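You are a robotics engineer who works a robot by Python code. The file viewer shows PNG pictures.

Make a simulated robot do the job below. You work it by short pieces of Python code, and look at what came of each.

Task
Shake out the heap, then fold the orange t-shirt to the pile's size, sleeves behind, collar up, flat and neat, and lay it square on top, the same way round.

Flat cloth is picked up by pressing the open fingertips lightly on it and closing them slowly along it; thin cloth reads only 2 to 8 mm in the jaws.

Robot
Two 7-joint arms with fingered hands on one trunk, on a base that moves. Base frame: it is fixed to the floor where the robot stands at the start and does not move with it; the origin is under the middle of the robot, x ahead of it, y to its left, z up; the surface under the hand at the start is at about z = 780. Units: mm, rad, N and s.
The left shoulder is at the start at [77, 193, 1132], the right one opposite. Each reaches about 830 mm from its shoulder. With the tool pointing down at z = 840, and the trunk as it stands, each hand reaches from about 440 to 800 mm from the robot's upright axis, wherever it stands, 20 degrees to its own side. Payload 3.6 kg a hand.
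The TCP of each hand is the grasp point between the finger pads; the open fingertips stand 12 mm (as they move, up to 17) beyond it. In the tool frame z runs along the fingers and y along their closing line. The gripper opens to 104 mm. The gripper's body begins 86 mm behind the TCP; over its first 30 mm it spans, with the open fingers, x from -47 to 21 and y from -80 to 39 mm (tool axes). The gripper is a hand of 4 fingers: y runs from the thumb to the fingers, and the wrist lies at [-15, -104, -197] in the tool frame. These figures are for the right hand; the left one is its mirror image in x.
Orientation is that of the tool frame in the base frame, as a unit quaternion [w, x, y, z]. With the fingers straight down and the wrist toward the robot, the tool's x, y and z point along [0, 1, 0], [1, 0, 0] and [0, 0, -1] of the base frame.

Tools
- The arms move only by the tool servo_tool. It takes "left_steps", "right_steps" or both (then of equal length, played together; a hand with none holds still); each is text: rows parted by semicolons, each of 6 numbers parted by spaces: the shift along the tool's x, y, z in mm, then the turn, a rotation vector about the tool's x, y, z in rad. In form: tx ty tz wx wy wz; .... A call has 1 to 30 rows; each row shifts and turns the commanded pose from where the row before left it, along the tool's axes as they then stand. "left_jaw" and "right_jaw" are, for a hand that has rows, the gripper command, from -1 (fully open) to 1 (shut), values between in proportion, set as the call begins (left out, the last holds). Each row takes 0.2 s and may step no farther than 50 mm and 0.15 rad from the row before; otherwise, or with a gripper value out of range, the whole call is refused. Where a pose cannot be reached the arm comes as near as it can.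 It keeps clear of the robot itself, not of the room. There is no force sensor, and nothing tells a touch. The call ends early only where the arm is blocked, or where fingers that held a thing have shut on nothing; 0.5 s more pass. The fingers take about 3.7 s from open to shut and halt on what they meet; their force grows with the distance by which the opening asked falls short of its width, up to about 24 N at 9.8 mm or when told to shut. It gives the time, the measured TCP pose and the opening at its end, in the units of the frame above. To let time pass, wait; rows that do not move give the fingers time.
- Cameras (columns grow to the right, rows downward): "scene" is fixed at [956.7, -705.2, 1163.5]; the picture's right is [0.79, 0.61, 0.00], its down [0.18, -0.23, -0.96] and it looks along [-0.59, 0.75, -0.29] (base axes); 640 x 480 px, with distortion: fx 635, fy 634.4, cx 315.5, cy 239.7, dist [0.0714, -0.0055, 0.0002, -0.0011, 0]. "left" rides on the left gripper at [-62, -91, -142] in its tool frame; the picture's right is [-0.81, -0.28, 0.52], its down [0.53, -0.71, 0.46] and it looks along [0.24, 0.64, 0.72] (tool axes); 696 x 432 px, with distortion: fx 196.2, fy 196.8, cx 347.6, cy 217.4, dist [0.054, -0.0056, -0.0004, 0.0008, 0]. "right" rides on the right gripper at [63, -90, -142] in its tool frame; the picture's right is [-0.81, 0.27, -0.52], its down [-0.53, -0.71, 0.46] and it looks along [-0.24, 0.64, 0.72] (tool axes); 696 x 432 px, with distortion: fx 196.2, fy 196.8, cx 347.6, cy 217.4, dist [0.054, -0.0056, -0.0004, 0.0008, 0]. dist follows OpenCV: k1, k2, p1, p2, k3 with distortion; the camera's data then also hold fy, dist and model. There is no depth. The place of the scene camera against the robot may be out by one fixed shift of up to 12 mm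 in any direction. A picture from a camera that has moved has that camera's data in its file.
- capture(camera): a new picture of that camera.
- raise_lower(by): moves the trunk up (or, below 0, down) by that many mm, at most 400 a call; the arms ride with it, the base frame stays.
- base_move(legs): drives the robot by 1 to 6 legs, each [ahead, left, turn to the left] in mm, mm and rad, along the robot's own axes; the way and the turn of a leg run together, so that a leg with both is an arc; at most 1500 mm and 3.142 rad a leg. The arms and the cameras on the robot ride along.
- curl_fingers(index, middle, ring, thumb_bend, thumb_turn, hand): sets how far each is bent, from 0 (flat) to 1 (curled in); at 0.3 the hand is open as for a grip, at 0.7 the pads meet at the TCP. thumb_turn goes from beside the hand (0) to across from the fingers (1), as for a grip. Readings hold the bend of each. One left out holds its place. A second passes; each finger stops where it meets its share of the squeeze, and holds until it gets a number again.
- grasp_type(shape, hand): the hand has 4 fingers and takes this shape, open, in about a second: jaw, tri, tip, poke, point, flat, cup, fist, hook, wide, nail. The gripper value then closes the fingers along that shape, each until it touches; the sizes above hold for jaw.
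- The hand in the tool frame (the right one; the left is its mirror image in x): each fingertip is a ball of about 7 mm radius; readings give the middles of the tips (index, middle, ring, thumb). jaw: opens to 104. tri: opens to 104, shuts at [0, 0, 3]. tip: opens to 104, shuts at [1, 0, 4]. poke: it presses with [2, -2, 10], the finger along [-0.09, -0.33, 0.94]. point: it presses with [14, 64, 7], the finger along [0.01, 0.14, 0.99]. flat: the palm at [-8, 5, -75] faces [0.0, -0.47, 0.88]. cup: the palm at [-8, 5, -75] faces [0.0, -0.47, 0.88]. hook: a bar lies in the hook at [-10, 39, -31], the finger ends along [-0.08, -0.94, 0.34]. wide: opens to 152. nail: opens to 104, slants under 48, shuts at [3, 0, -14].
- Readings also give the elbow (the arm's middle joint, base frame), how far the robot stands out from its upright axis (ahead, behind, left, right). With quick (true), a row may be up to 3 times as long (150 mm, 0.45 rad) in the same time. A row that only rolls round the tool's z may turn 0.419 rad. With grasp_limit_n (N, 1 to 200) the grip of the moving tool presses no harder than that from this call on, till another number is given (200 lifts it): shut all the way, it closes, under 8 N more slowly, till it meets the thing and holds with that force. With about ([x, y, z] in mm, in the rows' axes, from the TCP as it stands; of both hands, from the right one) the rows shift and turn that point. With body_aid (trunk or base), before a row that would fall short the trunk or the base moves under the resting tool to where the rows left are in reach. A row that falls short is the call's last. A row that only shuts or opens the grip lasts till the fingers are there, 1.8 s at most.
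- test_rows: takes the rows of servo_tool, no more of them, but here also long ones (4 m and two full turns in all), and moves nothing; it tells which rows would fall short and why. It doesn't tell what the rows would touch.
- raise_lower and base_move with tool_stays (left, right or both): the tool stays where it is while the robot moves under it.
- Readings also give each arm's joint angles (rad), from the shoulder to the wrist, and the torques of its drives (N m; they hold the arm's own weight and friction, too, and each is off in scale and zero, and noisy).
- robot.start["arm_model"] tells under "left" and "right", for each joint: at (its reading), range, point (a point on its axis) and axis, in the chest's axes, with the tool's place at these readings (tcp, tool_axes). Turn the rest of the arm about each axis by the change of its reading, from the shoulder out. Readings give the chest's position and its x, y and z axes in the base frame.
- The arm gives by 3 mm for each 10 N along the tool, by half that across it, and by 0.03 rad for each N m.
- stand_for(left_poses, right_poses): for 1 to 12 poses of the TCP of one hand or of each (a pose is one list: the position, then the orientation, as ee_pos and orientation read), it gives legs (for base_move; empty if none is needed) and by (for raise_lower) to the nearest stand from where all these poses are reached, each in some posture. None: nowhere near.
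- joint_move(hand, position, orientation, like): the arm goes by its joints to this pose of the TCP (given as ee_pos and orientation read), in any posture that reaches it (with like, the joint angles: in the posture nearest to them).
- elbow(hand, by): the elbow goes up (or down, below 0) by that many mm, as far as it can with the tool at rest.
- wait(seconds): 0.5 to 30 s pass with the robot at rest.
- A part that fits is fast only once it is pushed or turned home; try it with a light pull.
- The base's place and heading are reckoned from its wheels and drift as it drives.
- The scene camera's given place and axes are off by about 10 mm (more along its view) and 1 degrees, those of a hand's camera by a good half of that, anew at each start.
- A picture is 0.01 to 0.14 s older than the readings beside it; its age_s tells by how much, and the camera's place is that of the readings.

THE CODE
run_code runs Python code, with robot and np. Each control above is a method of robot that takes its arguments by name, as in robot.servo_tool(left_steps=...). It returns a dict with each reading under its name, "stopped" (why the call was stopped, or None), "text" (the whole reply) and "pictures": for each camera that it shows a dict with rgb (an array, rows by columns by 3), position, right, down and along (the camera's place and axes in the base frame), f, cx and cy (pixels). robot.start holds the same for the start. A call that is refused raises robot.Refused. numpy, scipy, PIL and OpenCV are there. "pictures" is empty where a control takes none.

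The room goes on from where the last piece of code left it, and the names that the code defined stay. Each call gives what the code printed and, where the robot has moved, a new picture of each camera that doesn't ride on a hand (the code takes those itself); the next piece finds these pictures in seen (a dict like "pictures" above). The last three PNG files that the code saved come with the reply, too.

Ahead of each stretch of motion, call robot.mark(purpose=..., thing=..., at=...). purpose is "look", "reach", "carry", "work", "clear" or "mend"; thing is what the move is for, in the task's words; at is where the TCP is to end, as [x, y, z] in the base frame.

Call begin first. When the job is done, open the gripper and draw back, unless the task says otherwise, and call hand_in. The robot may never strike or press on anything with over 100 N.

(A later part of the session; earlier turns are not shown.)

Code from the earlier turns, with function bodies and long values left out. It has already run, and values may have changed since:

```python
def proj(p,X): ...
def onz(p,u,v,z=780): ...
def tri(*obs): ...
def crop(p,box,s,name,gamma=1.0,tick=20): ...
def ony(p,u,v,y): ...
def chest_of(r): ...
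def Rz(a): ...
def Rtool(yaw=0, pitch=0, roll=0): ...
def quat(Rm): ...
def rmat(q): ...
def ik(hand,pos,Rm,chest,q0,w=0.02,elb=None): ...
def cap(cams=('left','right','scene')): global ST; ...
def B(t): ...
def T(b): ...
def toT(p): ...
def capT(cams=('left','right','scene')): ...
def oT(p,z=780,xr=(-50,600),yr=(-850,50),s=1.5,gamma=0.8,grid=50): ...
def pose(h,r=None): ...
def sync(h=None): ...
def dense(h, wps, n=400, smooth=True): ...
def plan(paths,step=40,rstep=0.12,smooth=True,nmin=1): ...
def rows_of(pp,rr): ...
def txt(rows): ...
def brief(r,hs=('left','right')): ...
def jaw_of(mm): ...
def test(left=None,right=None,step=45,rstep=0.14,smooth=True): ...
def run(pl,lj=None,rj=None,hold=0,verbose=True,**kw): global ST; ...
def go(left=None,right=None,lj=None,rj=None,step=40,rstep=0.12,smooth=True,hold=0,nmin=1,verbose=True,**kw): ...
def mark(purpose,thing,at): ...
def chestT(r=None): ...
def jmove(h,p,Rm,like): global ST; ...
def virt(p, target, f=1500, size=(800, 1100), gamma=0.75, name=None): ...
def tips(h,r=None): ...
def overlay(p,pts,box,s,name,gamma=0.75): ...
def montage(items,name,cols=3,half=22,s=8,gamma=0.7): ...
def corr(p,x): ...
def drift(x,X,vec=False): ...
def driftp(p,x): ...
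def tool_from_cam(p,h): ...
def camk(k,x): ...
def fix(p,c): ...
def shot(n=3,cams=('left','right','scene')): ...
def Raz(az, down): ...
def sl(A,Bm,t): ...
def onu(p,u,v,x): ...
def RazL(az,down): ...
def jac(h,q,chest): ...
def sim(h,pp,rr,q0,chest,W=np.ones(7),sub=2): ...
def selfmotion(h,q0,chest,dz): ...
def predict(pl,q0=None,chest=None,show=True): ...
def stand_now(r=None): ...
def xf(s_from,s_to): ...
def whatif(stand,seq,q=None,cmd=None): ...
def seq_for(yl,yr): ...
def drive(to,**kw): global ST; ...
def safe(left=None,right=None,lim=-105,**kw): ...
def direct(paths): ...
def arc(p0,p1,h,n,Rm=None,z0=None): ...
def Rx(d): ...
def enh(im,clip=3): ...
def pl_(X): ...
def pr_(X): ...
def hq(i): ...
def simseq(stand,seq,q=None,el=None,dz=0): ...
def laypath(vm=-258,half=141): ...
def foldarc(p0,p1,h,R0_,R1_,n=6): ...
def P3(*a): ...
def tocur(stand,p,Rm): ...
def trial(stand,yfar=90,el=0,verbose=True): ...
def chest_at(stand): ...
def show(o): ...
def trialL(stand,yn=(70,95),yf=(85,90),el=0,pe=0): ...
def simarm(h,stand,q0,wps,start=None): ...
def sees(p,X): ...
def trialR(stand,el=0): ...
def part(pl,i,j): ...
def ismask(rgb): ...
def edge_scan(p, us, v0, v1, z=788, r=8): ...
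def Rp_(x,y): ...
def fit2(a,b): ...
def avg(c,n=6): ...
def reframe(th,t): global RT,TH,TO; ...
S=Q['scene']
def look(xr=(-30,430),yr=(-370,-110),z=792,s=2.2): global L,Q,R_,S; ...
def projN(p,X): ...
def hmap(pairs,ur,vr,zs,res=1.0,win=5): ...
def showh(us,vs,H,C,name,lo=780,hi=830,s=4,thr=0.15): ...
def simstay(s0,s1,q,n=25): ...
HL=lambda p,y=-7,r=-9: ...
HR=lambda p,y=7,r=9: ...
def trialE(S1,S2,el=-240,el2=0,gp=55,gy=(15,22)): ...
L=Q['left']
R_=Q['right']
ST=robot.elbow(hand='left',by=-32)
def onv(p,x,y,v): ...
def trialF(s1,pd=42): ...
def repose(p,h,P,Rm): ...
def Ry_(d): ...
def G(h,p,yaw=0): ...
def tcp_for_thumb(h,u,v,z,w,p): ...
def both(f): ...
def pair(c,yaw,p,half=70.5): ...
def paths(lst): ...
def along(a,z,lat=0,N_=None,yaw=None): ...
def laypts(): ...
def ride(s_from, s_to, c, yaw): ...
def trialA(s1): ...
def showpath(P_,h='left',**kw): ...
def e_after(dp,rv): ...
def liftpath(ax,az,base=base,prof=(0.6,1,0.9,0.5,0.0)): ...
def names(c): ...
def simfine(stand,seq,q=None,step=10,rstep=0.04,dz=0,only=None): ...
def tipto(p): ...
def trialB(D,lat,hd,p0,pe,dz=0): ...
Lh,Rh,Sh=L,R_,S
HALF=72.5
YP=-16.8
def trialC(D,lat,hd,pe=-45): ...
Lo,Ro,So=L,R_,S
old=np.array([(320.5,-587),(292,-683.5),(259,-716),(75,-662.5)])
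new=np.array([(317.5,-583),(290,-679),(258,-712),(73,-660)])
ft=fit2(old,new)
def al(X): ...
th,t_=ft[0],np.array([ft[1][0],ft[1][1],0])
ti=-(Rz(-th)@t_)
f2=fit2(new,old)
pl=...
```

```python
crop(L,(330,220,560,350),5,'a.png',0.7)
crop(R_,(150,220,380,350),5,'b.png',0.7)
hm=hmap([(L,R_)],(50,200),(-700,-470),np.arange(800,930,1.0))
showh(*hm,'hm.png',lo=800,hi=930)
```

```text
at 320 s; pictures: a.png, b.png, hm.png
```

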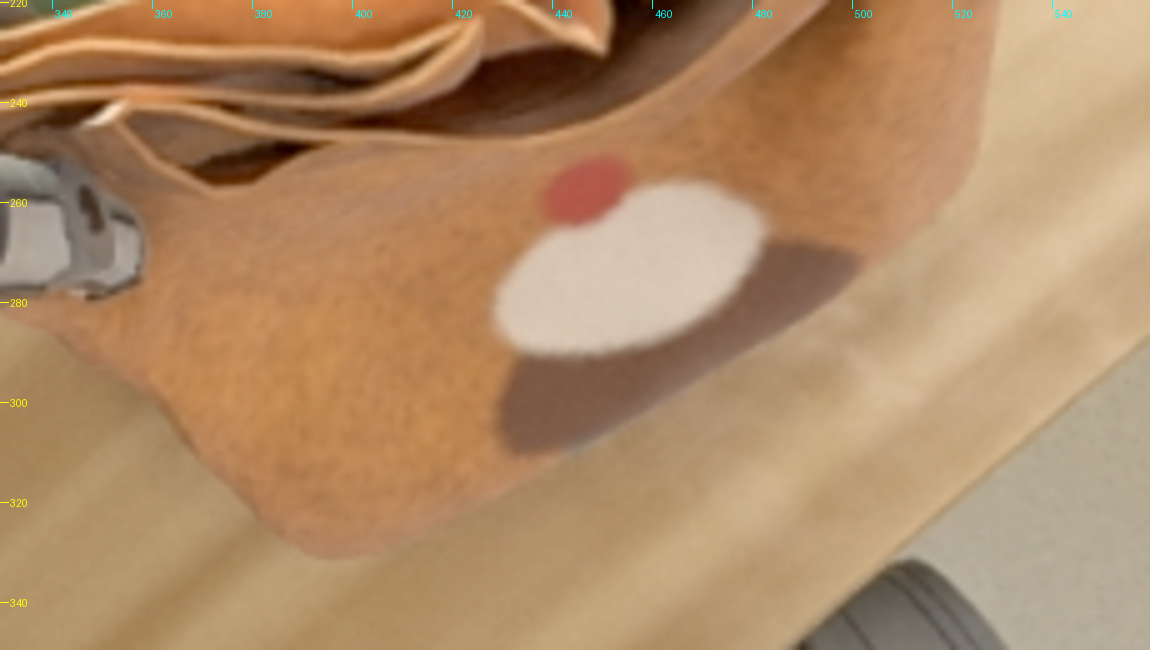

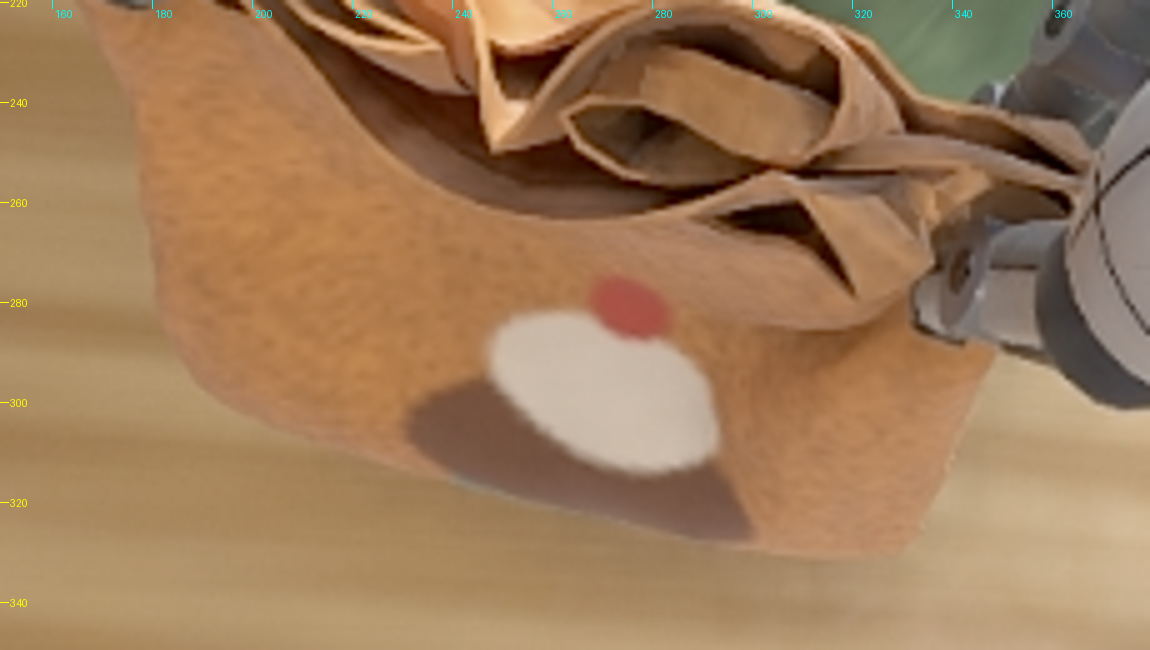

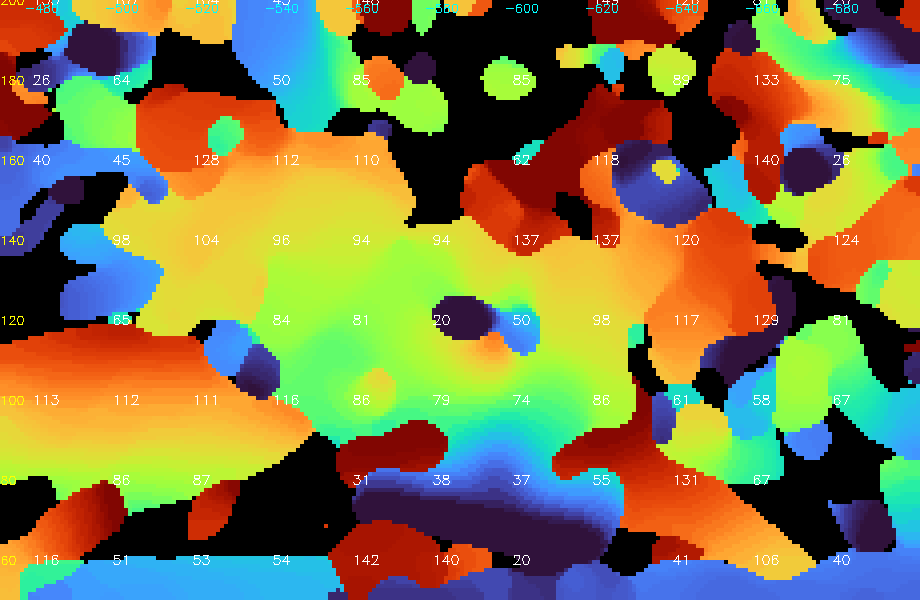

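```python
for n,a,b in [('red',(447,258),(276,281)),('white',(455,273),(270,298)),('brownL',(432,309),(231,306)),('brownR',(501,273),(300,327)),('cornerL',(391,330),(186,292)),('cornerR',(523,256),(331,329))]:
    X,e=tri((L,*a),(R_,*b)); print(n,X,e,al(X))
```

```text
red [ 136.3 -597.3  878.6] [0.3, 0.3] [ 40.5 -13.7 878.6]
white [ 118.4 -593.   870.7] [1.4, 1.4] [ 22.1 -14.7 870.7]
brownL [ 104.6 -549.9  856.6] [0.9, 0.9] [ -3.6  22.5 856.6]
brownR [  86.3 -628.9  853.9] [0.9, 0.9] [  1.8 -58.4 853.9]
cornerL [ 116.1 -500.3  855.1] [1.0, 1.0] [ -6.9  73.3 855.1]
cornerR [  77.3 -666.9  829.7] [0.8, 0.8] [  4.1 -97.4 829.7]
at 320 s; pictures: none, as the robot has not moved
```

```python
pl=safe(**paths([pair(along(120,915),YP,-33,HALF),pair(along(147,877),YP,-39,HALF),pair(along(161,848),YP,-43,HALF)]),step=16,rstep=0.06,lim=-140)
r=run(pl)
look(xr=(30,380),yr=(-780,-420),z=825,s=2)
crop(S,(0,260,320,480),4,'sc.png',0.8)
```

```text
left rows 8 elbow v max -232.0 z min 1037.0 end [ 144. -309. 1037.] wrist v max -485.0 err 0.0 q [ 1.74  0.38 -1.09  1.1   1.28 -1.69  0.74]
right rows 8 elbow v max -841.0 z min 1029.0 end [ -16. -841. 1029.] wrist v max -736.0 err 0.0 q [ 1.71  0.33 -1.06  1.1   1.29 -1.64  0.84]
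left T [ 276.  -550.   848.2] err [-0.6 -0.4  0.2] 0.002 open 0.0 elbow [ 142. -310. 1035.] q [ 1.73  0.38 -1.08  1.1   1.27 -1.7   0.74]
right T [ 234.9 -688.2  848.6] err [0.3 0.2 0.6] 0.003 open 0.0 elbow [ -16. -840. 1027.] q [ 1.7   0.33 -1.04  1.1   1.28 -1.65  0.84]
t 321.8 stopped None trunk [-366.0, 170.0]
at 322 s; pictures: scene, top.png, lr.png, sc.png
```

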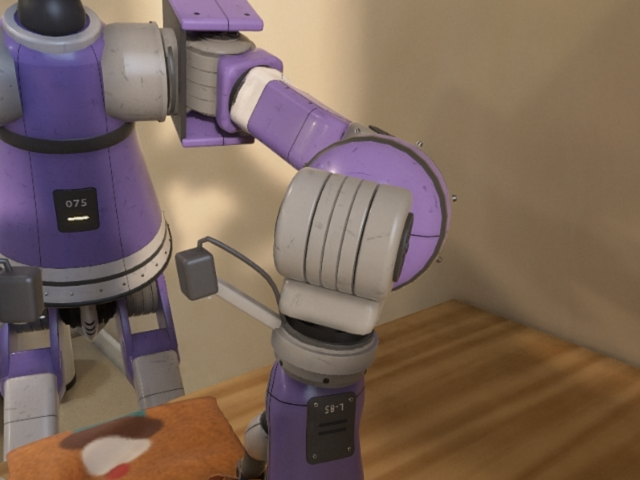

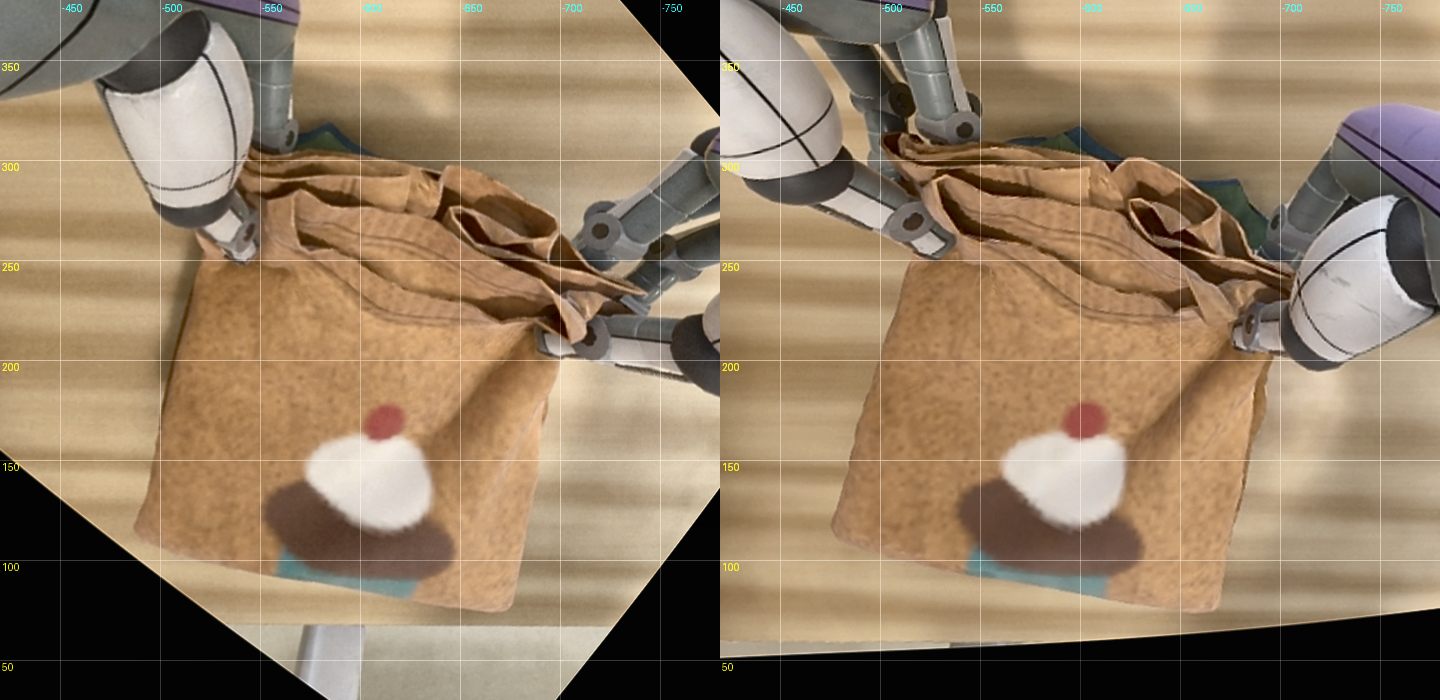

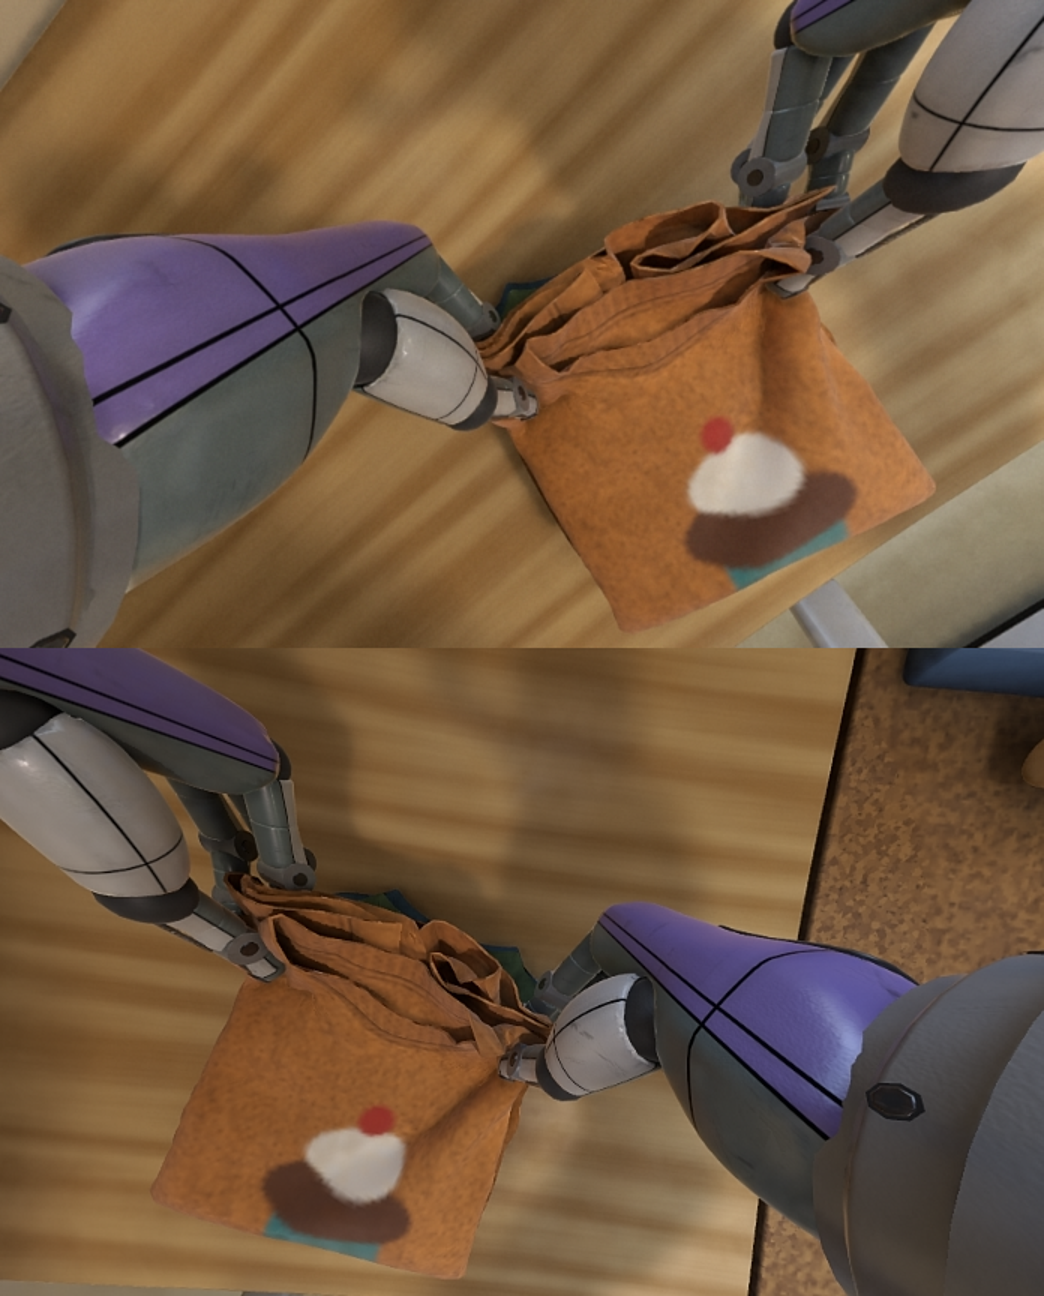

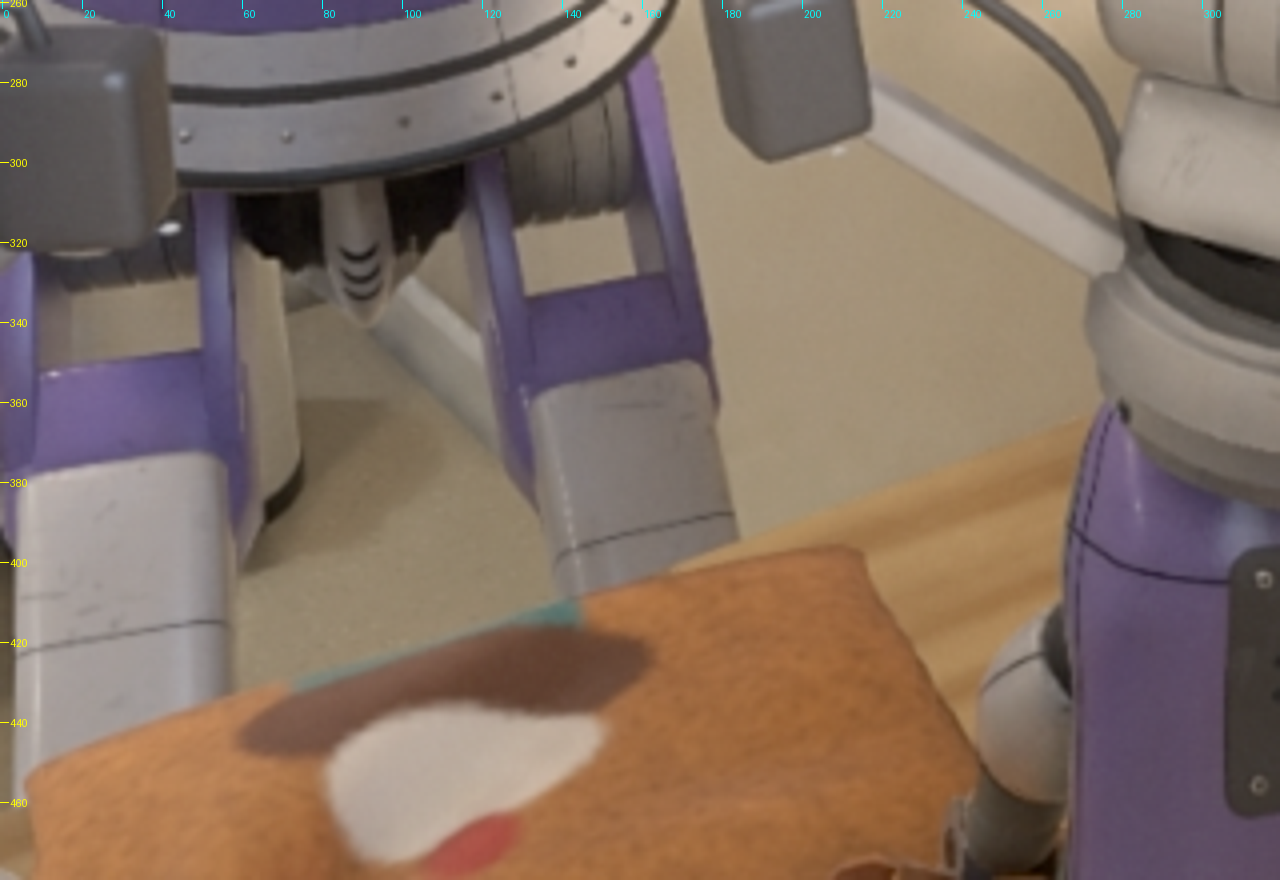

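```python
for n,a,b in [('red',(478,290),(251,315)),('cornerL',(414,420),(102,363)),('cornerR',(623,326),(309,419)),('blue cL',(370,186),(265,162)),('neckL',(349,228),(177,181))]:
    X,e=tri((L,*a),(R_,*b)); print(n,X,e,al(X))
for n,X in [('gNL',(124,-498,808)),('gNR',(75,-663,808)),('gFL',(311,-540,808)),('gFR',(258,-712,808)),('gcL',(317.5,-583,808)),('gcR',(290,-679,808)),('bNL',(132,-487,790)),('bNR',(79.5,-650.6,790))]: print(n,al(X))
hm=hmap([(L,R_)],(60,320),(-730,-470),np.arange(795,880,1.0))
showh(*hm,'hm.png',lo=800,hi=870)
print(tips('left'),tips('right'))
```

```text
red [ 180.6 -610.1  843.1] [0.4, 0.4] [ 86.6 -13.1 843.1]
cornerL [ 132.2 -496.9  842.8] [0.7, 0.7] [  7.5  81.2 842.8]
cornerR [  85.5 -670.1  833.3] [0.4, 0.4] [ 12.9 -98.1 833.3]
blue cL [ 305.8 -607.6  846.5] [6.4, 6.4] [205.7  25.4 846.5]
neckL [ 287.6 -575.9  887.6] [1.8, 1.8] [179.1  50.5 887.6]
gNL [  0.   77.8 808. ]
gNR [ 8.00e-01 -9.43e+01  8.08e+02]
gFL [191.2  91.7 808. ]
gFR [190.1 -88.3 808. ]
gcL [209.8  52.4 808. ]
gcR [211.2 -47.5 808. ]
bNL [  4.5  90.7 790. ]
bNR [  1.5 -81.1 790. ]
[[ 275.09985083 -557.18247924  841.44385858]
 [ 277.51759732 -542.24615796  841.47229164]
 [ 281.45615511 -522.47950524  845.21758241]
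 [ 264.5018431  -548.55199367  853.24669515]] [[ 238.49325935 -681.90978211  842.63823785]
 [ 231.97061442 -691.67932305  839.88484489]
 [ 222.35642401 -712.61305553  842.59891696]
 [ 224.61847825 -683.50302846  853.39426014]]
at 322 s; pictures: hm.png
```

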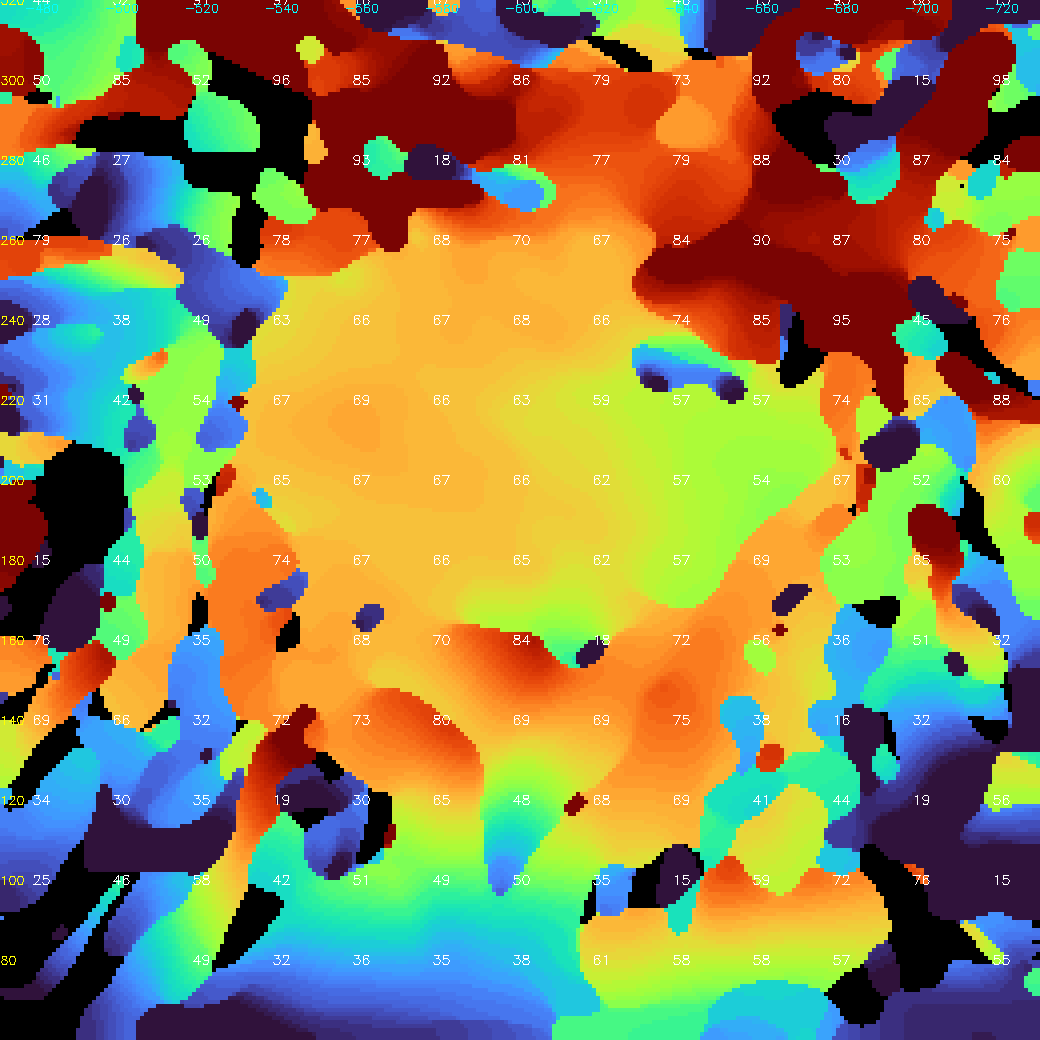

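```python
pl=safe(**paths([pair(along(162,845),YP,-43,HALF+1)]),step=4,rstep=0.06,lim=-140)
r=run(pl,verbose=False)
mark('clear','the orange t-shirt on the pile',along(205,880))
r=go(left=[(None,None)],right=[(None,None)],lj=30,rj=30,verbose=False)
for h in ['left','right']: print(h,ST[h+'_opening'],[al(x) for x in tips(h)])
look(xr=(30,380),yr=(-780,-420),z=835,s=2)
pl=safe(**paths([pair(along(185,847),YP,-41,HALF+1),pair(along(207,847),YP,-38,HALF+1)]),step=10,rstep=0.06,lim=-140)
```

```text
left rows 1 elbow v max -311.0 z min 1035.0 end [ 143. -311. 1035.] wrist v max -518.0 err 0.0 q [ 1.73  0.37 -1.08  1.09  1.27 -1.69  0.73]
right rows 1 elbow v max -839.0 z min 1026.0 end [ -16. -839. 1026.] wrist v max -770.0 err 0.0 q [ 1.7   0.33 -1.04  1.09  1.28 -1.65  0.83]
left 30.7 [array([175.7,  66.2, 828.5]), array([176.4,  83.2, 824.7]), array([175.2, 100.5, 825.7]), array([142.5,  72. , 858.4])]
right 33.6 [array([177.4, -66.6, 830.7]), array([175.1, -85. , 827.5]), array([173.9, -99. , 827.1]), array([144.1, -72.2, 860.9])]
left rows 5 elbow v max -317.0 z min 1038.0 end [ 146. -341. 1051.] wrist v max -519.0 err 0.0 q [ 1.79  0.28 -1.09  0.86  1.22 -1.6   0.6 ]
right rows 5 elbow v max -817.0 z min 1030.0 end [   2. -817. 1044.] wrist v max -772.0 err 0.0 q [ 1.77  0.24 -1.05  0.87  1.23 -1.56  0.69]
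at 324 s; pictures: scene, top.png, lr.png
```

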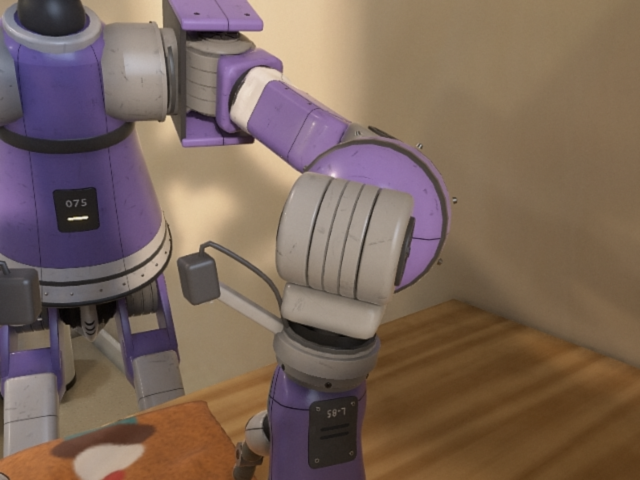

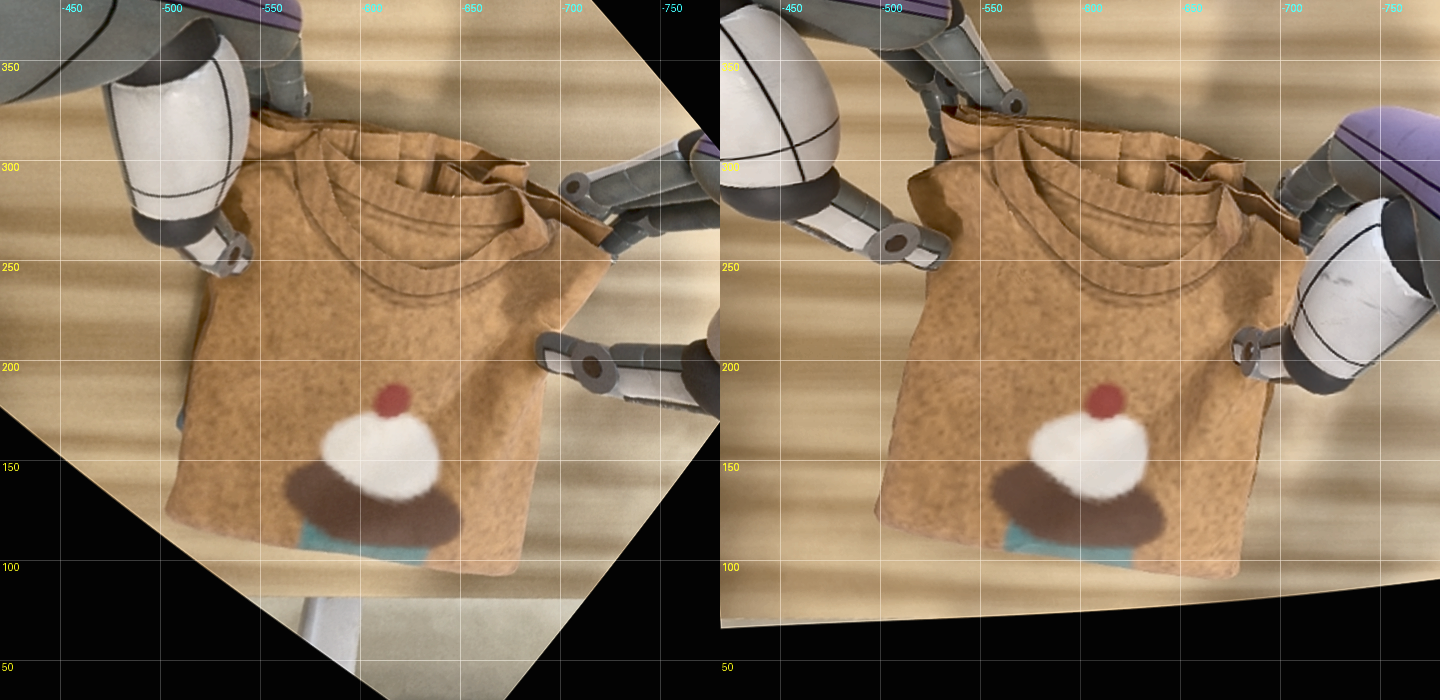

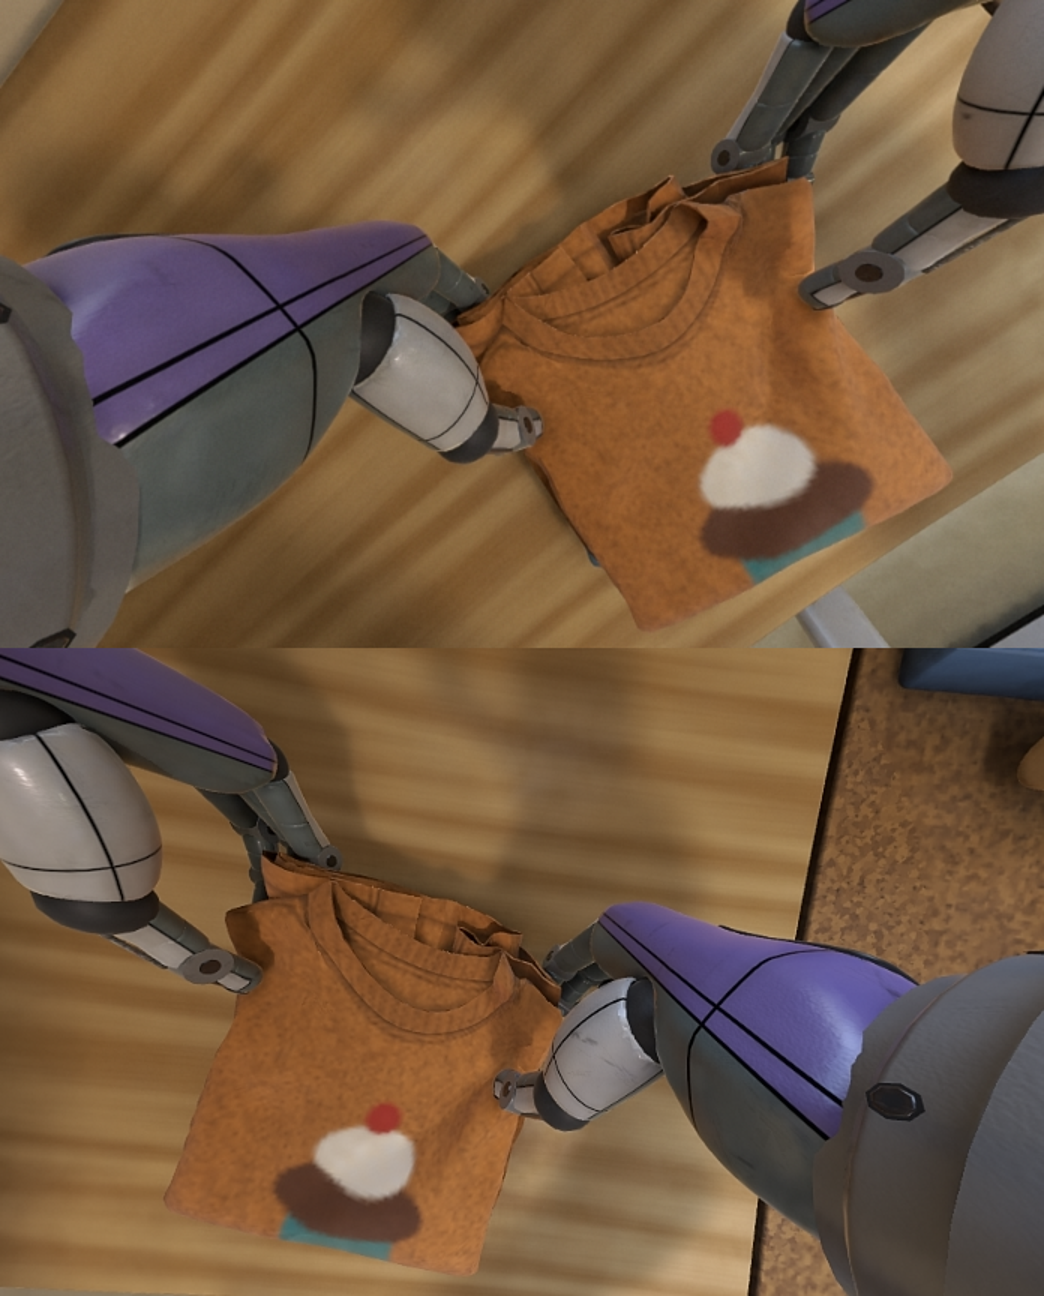

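```python
pl=safe(**paths([pair(along(180,847),YP,-42,HALF+13),pair(along(200,848),YP,-39,HALF+30),pair(along(208,880),YP,-35,HALF+42),pair(along(195,925),YP,-27,HALF+45)]),step=12,rstep=0.06,lim=-140)
r=run(pl)
look(xr=(30,380),yr=(-780,-420),z=832,s=2)
crop(S,(0,300,320,480),4,'sc.png',0.8)
```

```text
left rows 11 elbow v max -259.0 z min 1039.0 end [ 146. -259. 1066.] wrist v max -468.0 err 0.0 q [ 1.81  0.55 -1.02  1.32  1.22 -1.65  0.75]
right rows 11 elbow v max -835.0 z min 1031.0 end [ -40. -886. 1057.] wrist v max -778.0 err 0.0 q [ 1.78  0.5  -0.99  1.34  1.23 -1.61  0.84]
left T [ 322.3 -516.9  925. ] err [ 0.2 -0.5 -0. ] 0.003 open 29.3 elbow [ 146. -258. 1067.] q [ 1.82  0.55 -1.03  1.33  1.23 -1.64  0.75]
right T [ 254.5 -741.6  924.5] err [ 0.3 -0.3 -0.5] 0.001 open 31.7 elbow [ -40. -887. 1057.] q [ 1.78  0.5  -1.    1.34  1.23 -1.6   0.85]
t 326.6 stopped None trunk [-366.0, 170.0]
at 327 s; pictures: scene, top.png, lr.png, sc.png
```

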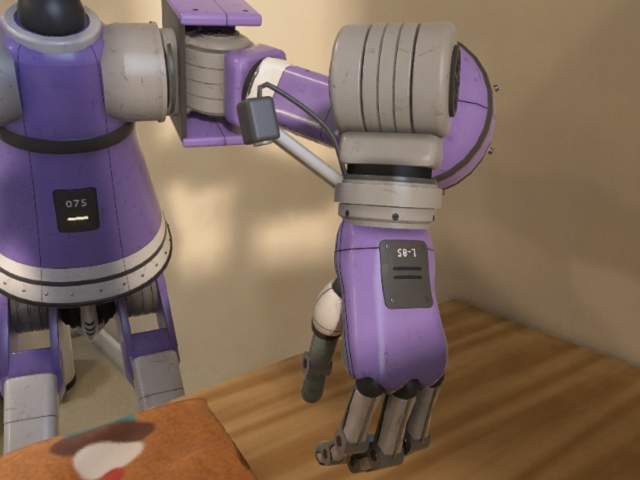

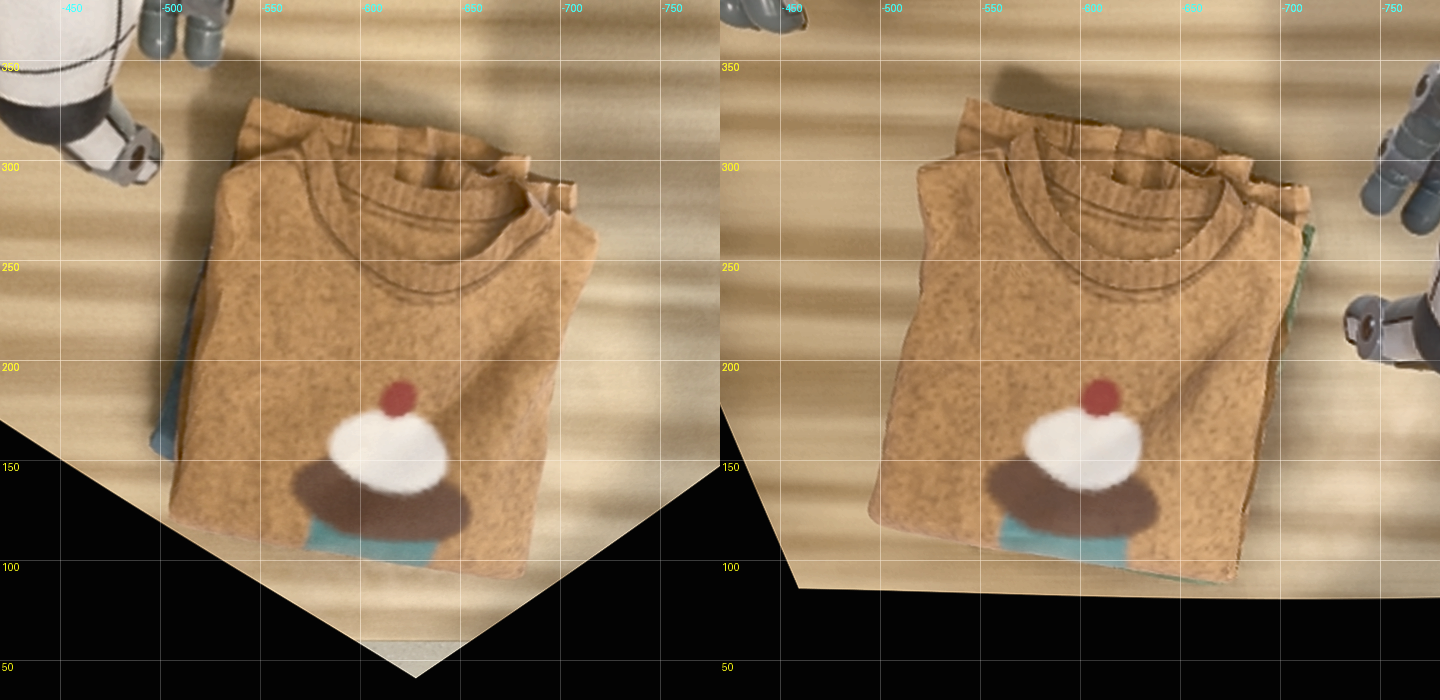

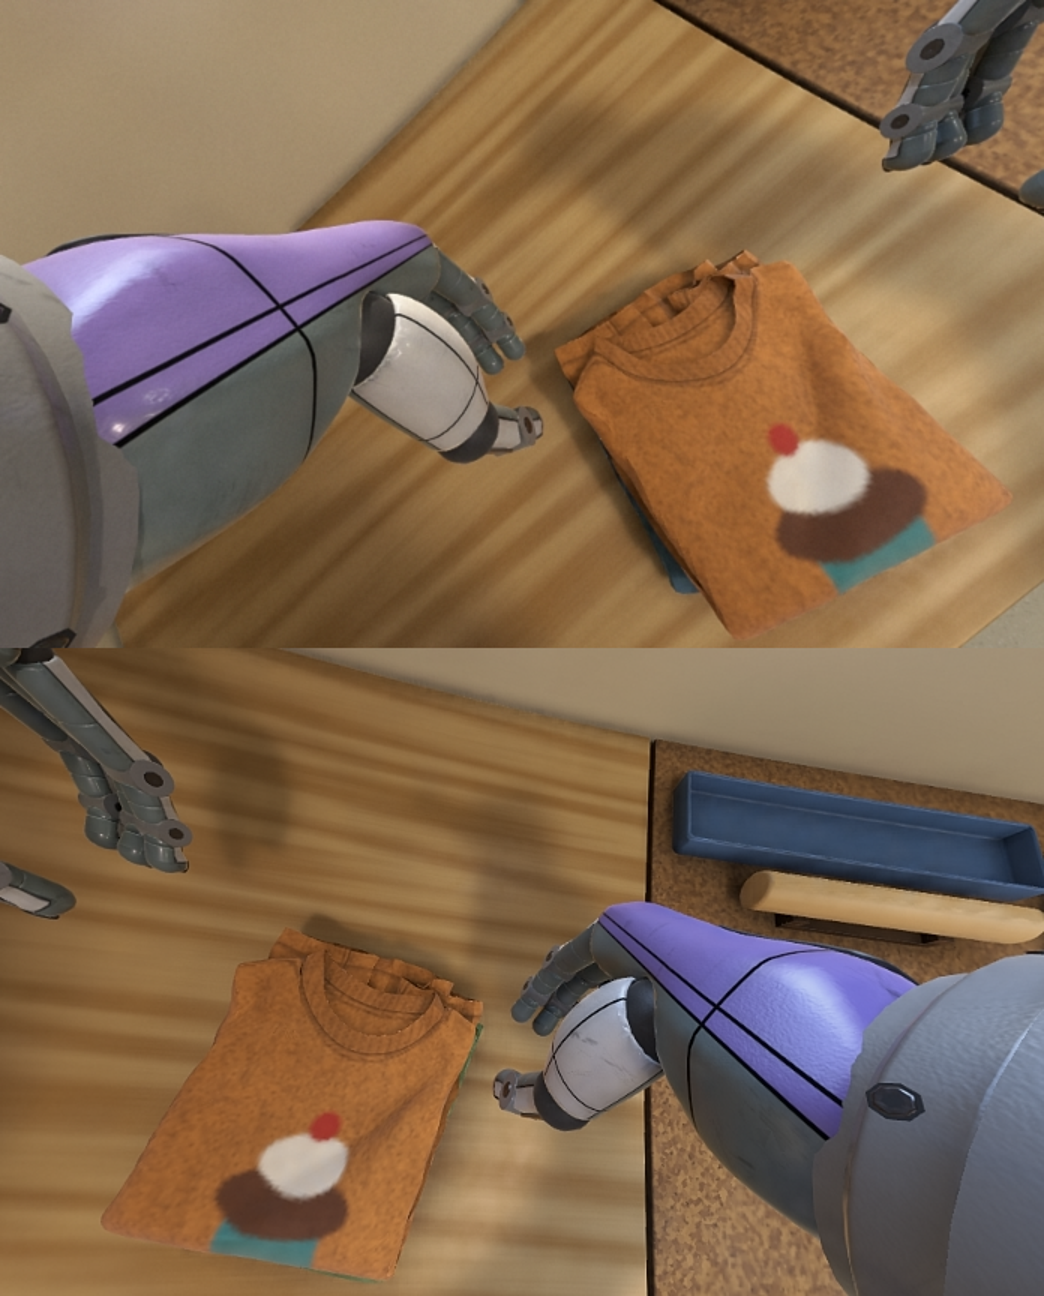

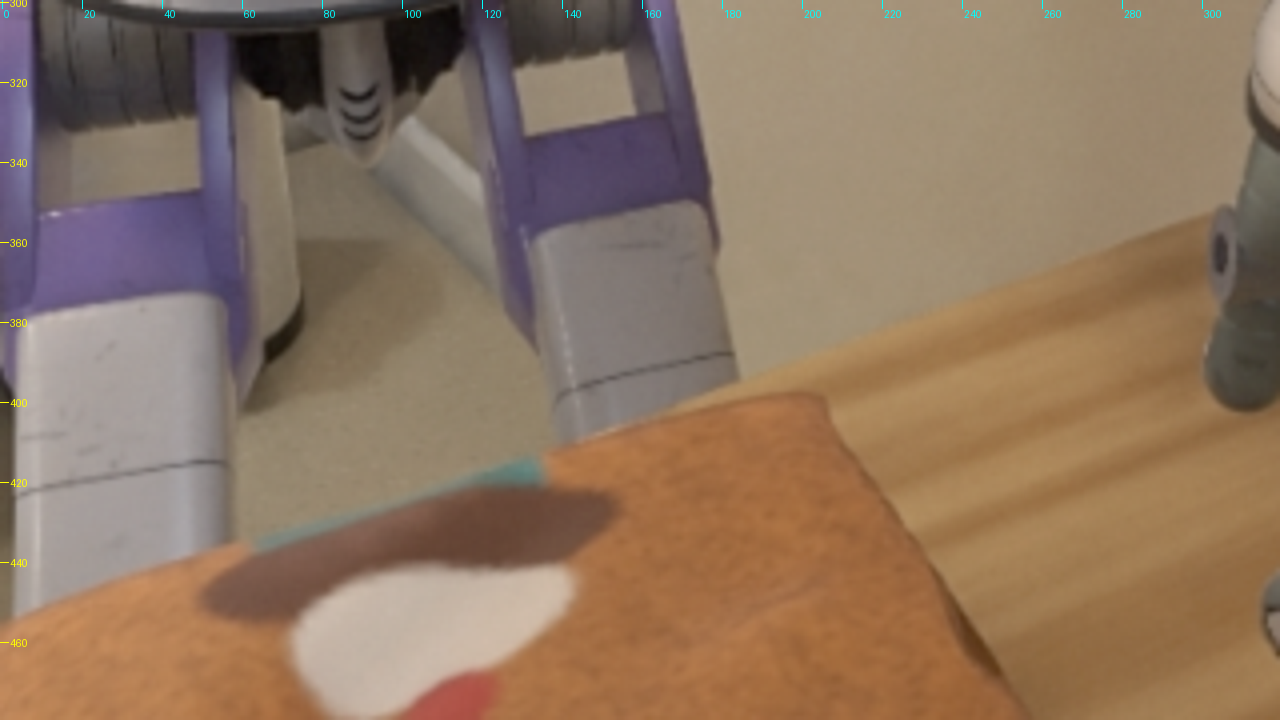

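```python
Lf,Rf=L,R_
crop(L,(360,150,690,432),3,'a.png',0.7)
crop(R_,(50,170,380,432),3,'b.png',0.7)
hm=hmap([(L,R_)],(70,345),(-735,-480),np.arange(800,870,0.5))
showh(*hm,'hm.png',lo=805,hi=860)
```

```text
at 327 s; pictures: a.png, b.png, hm.png
```

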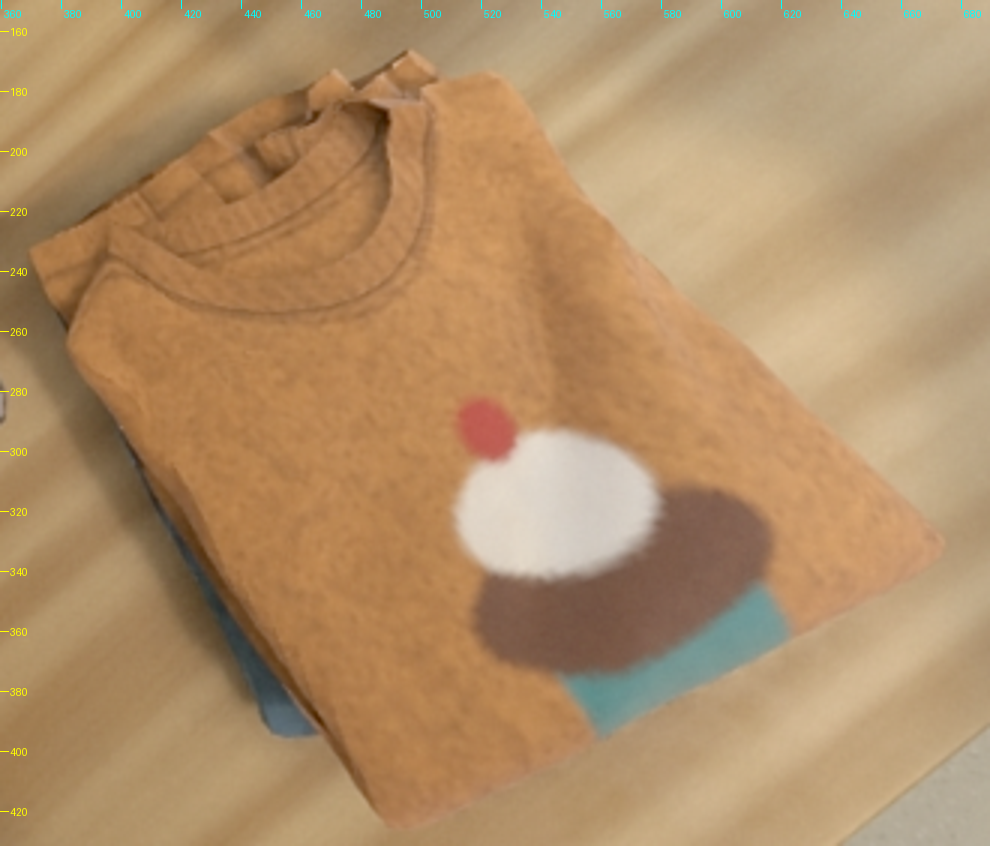

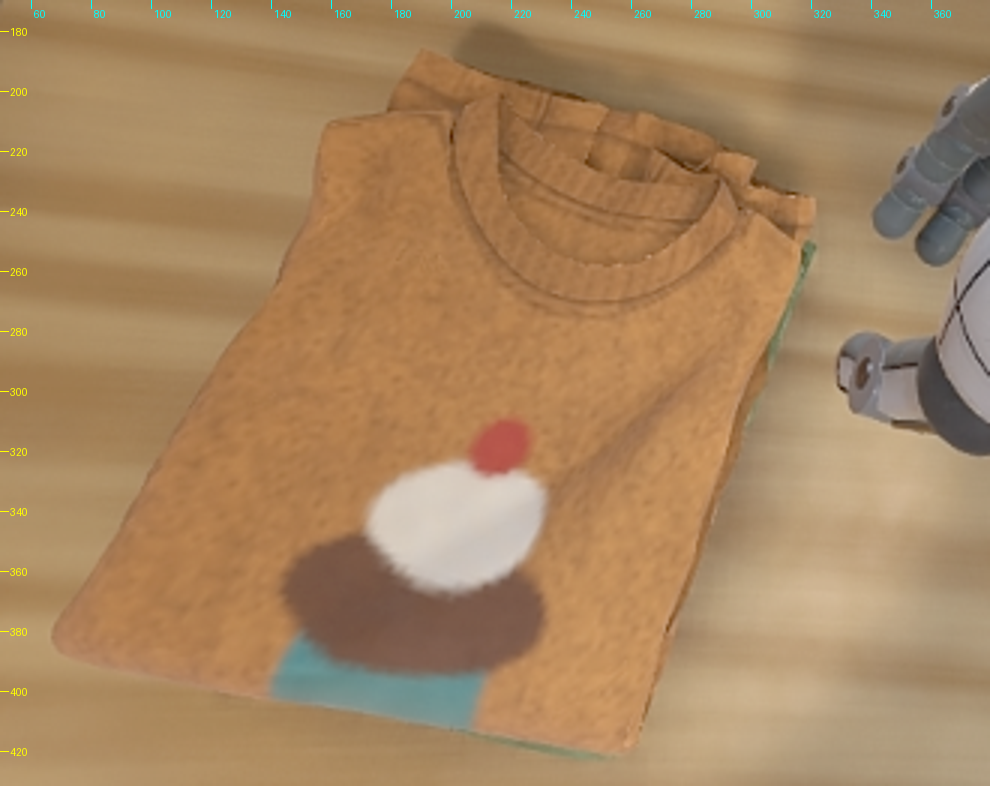

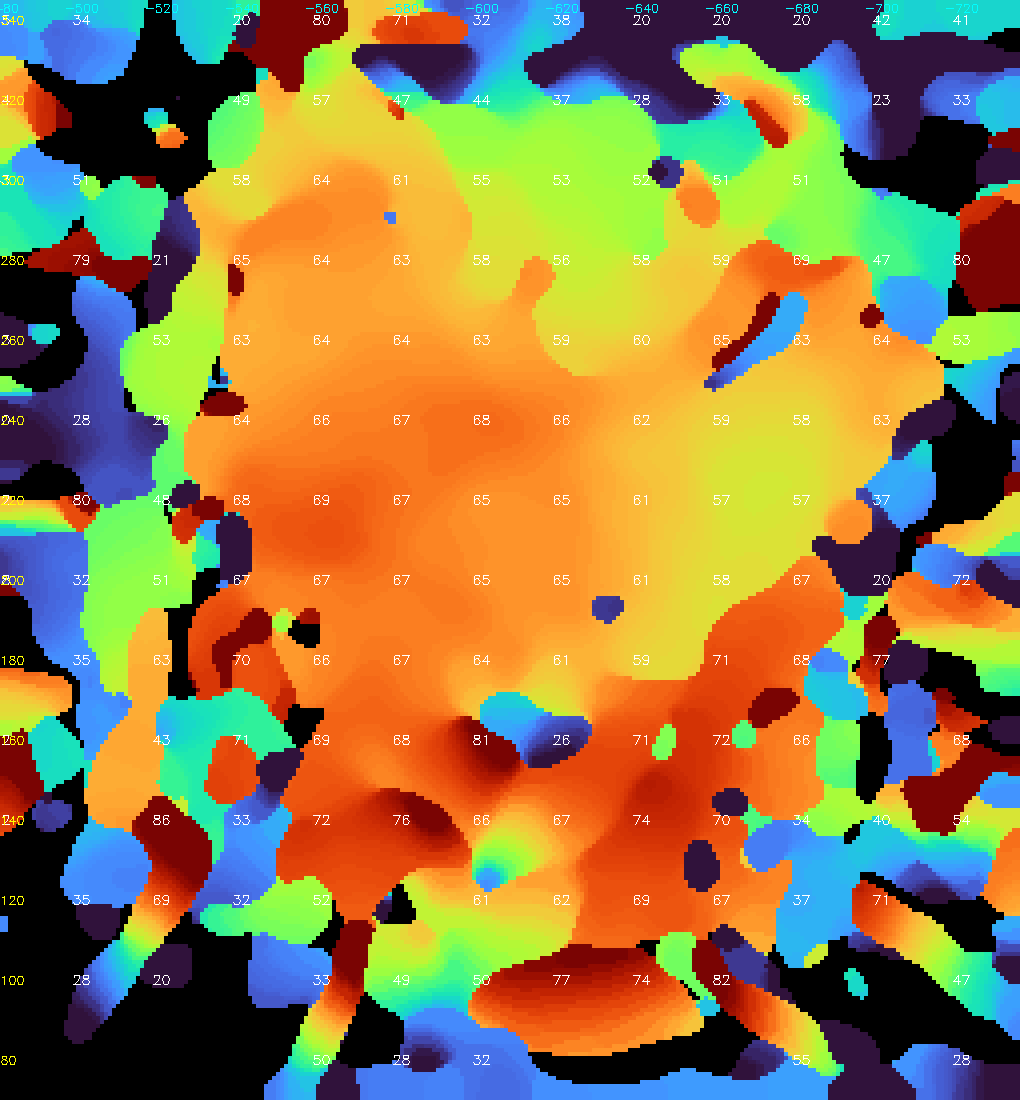

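```python
pts={}
for n,a,b in [('NL',(491,425),(68,385)),('NR',(674,332),(260,420)),('shL',(382,264),(158,211)),('shR',(525,174),(316,253)),('hemL',(370,233),(190,186)),('hemR',(497,166),(321,235)),('ear',(472,173),(302,223)),('neckL',(397,226),(216,201)),('neckR',(482,183),(290,229)),('red',(522,293),(216,318)),('tealL',(560,396),(140,401)),('tealR',(623,360),(207,413))]:
    X,e=tri((L,*a),(R_,*b)); pts[n]=X; print(n,al(X),e)
print('left index tip',tri((L,342,232),(R_,112,140)),tips('left')[0])
print('right index tip',tri((L,601,105),(R_,348,241)),tips('right')[0])
print('blue NL',al(onz(L,449,394,790)),'green FR',al(onz(R_,321,251,806)),'green NR',al(onz(R_,256,423,805)))
```

```text
NL [  6.4  69.9 844. ] [1.4, 1.4]
NR [  23.  -102.7  836.2] [1.1, 1.1]
shL [171.7  93.2 850.8] [0.7, 0.7]
shR [194.9 -85.3 844.2] [0.2, 0.2]
hemL [211.1  90.3 837.5] [0.3, 0.3]
hemR [219.2 -80.8 824.7] [0.5, 0.5]
ear [223.7 -51.1 829.9] [0.2, 0.2]
neckL [205.6  56.6 834.1] [0.7, 0.7]
neckR [207.3 -44.3 847.8] [1.6, 1.6]
red [ 93.1 -16.3 845.4] [0.5, 0.5]
tealL [ 13.1   6.7 847.1] [0.9, 0.9]
tealR [ 20.3 -52.9 844.6] [1.8, 1.8]
left index tip (array([ 339.2, -529.2,  911.1]), [0.4, 0.4]) [ 337.60483819 -528.65918598  912.56148772]
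right index tip (array([ 275.2, -741.7,  905.3]), [0.7, 0.7]) [ 274.52463095 -740.36957309  912.34249189]
blue NL [  6.3  93.3 790. ] green FR [200.6 -89.1 806. ] green NR [  -2.2 -100.7  805. ]
at 327 s; pictures: none, as the robot has not moved
```

```python
hm2=hmap([(Lo,Ro)],(190,330),(-730,-520),np.arange(790,850,0.5),win=7)
showh(*hm2,'hm.png',lo=795,hi=840)
hm3=hmap([(Lh,Rh)],(60,220),(-680,-470),np.arange(775,850,0.5),win=7)
showh(*hm3,'hm3.png',lo=780,hi=840)
```

```text
at 327 s; pictures: hm.png, hm3.png
```

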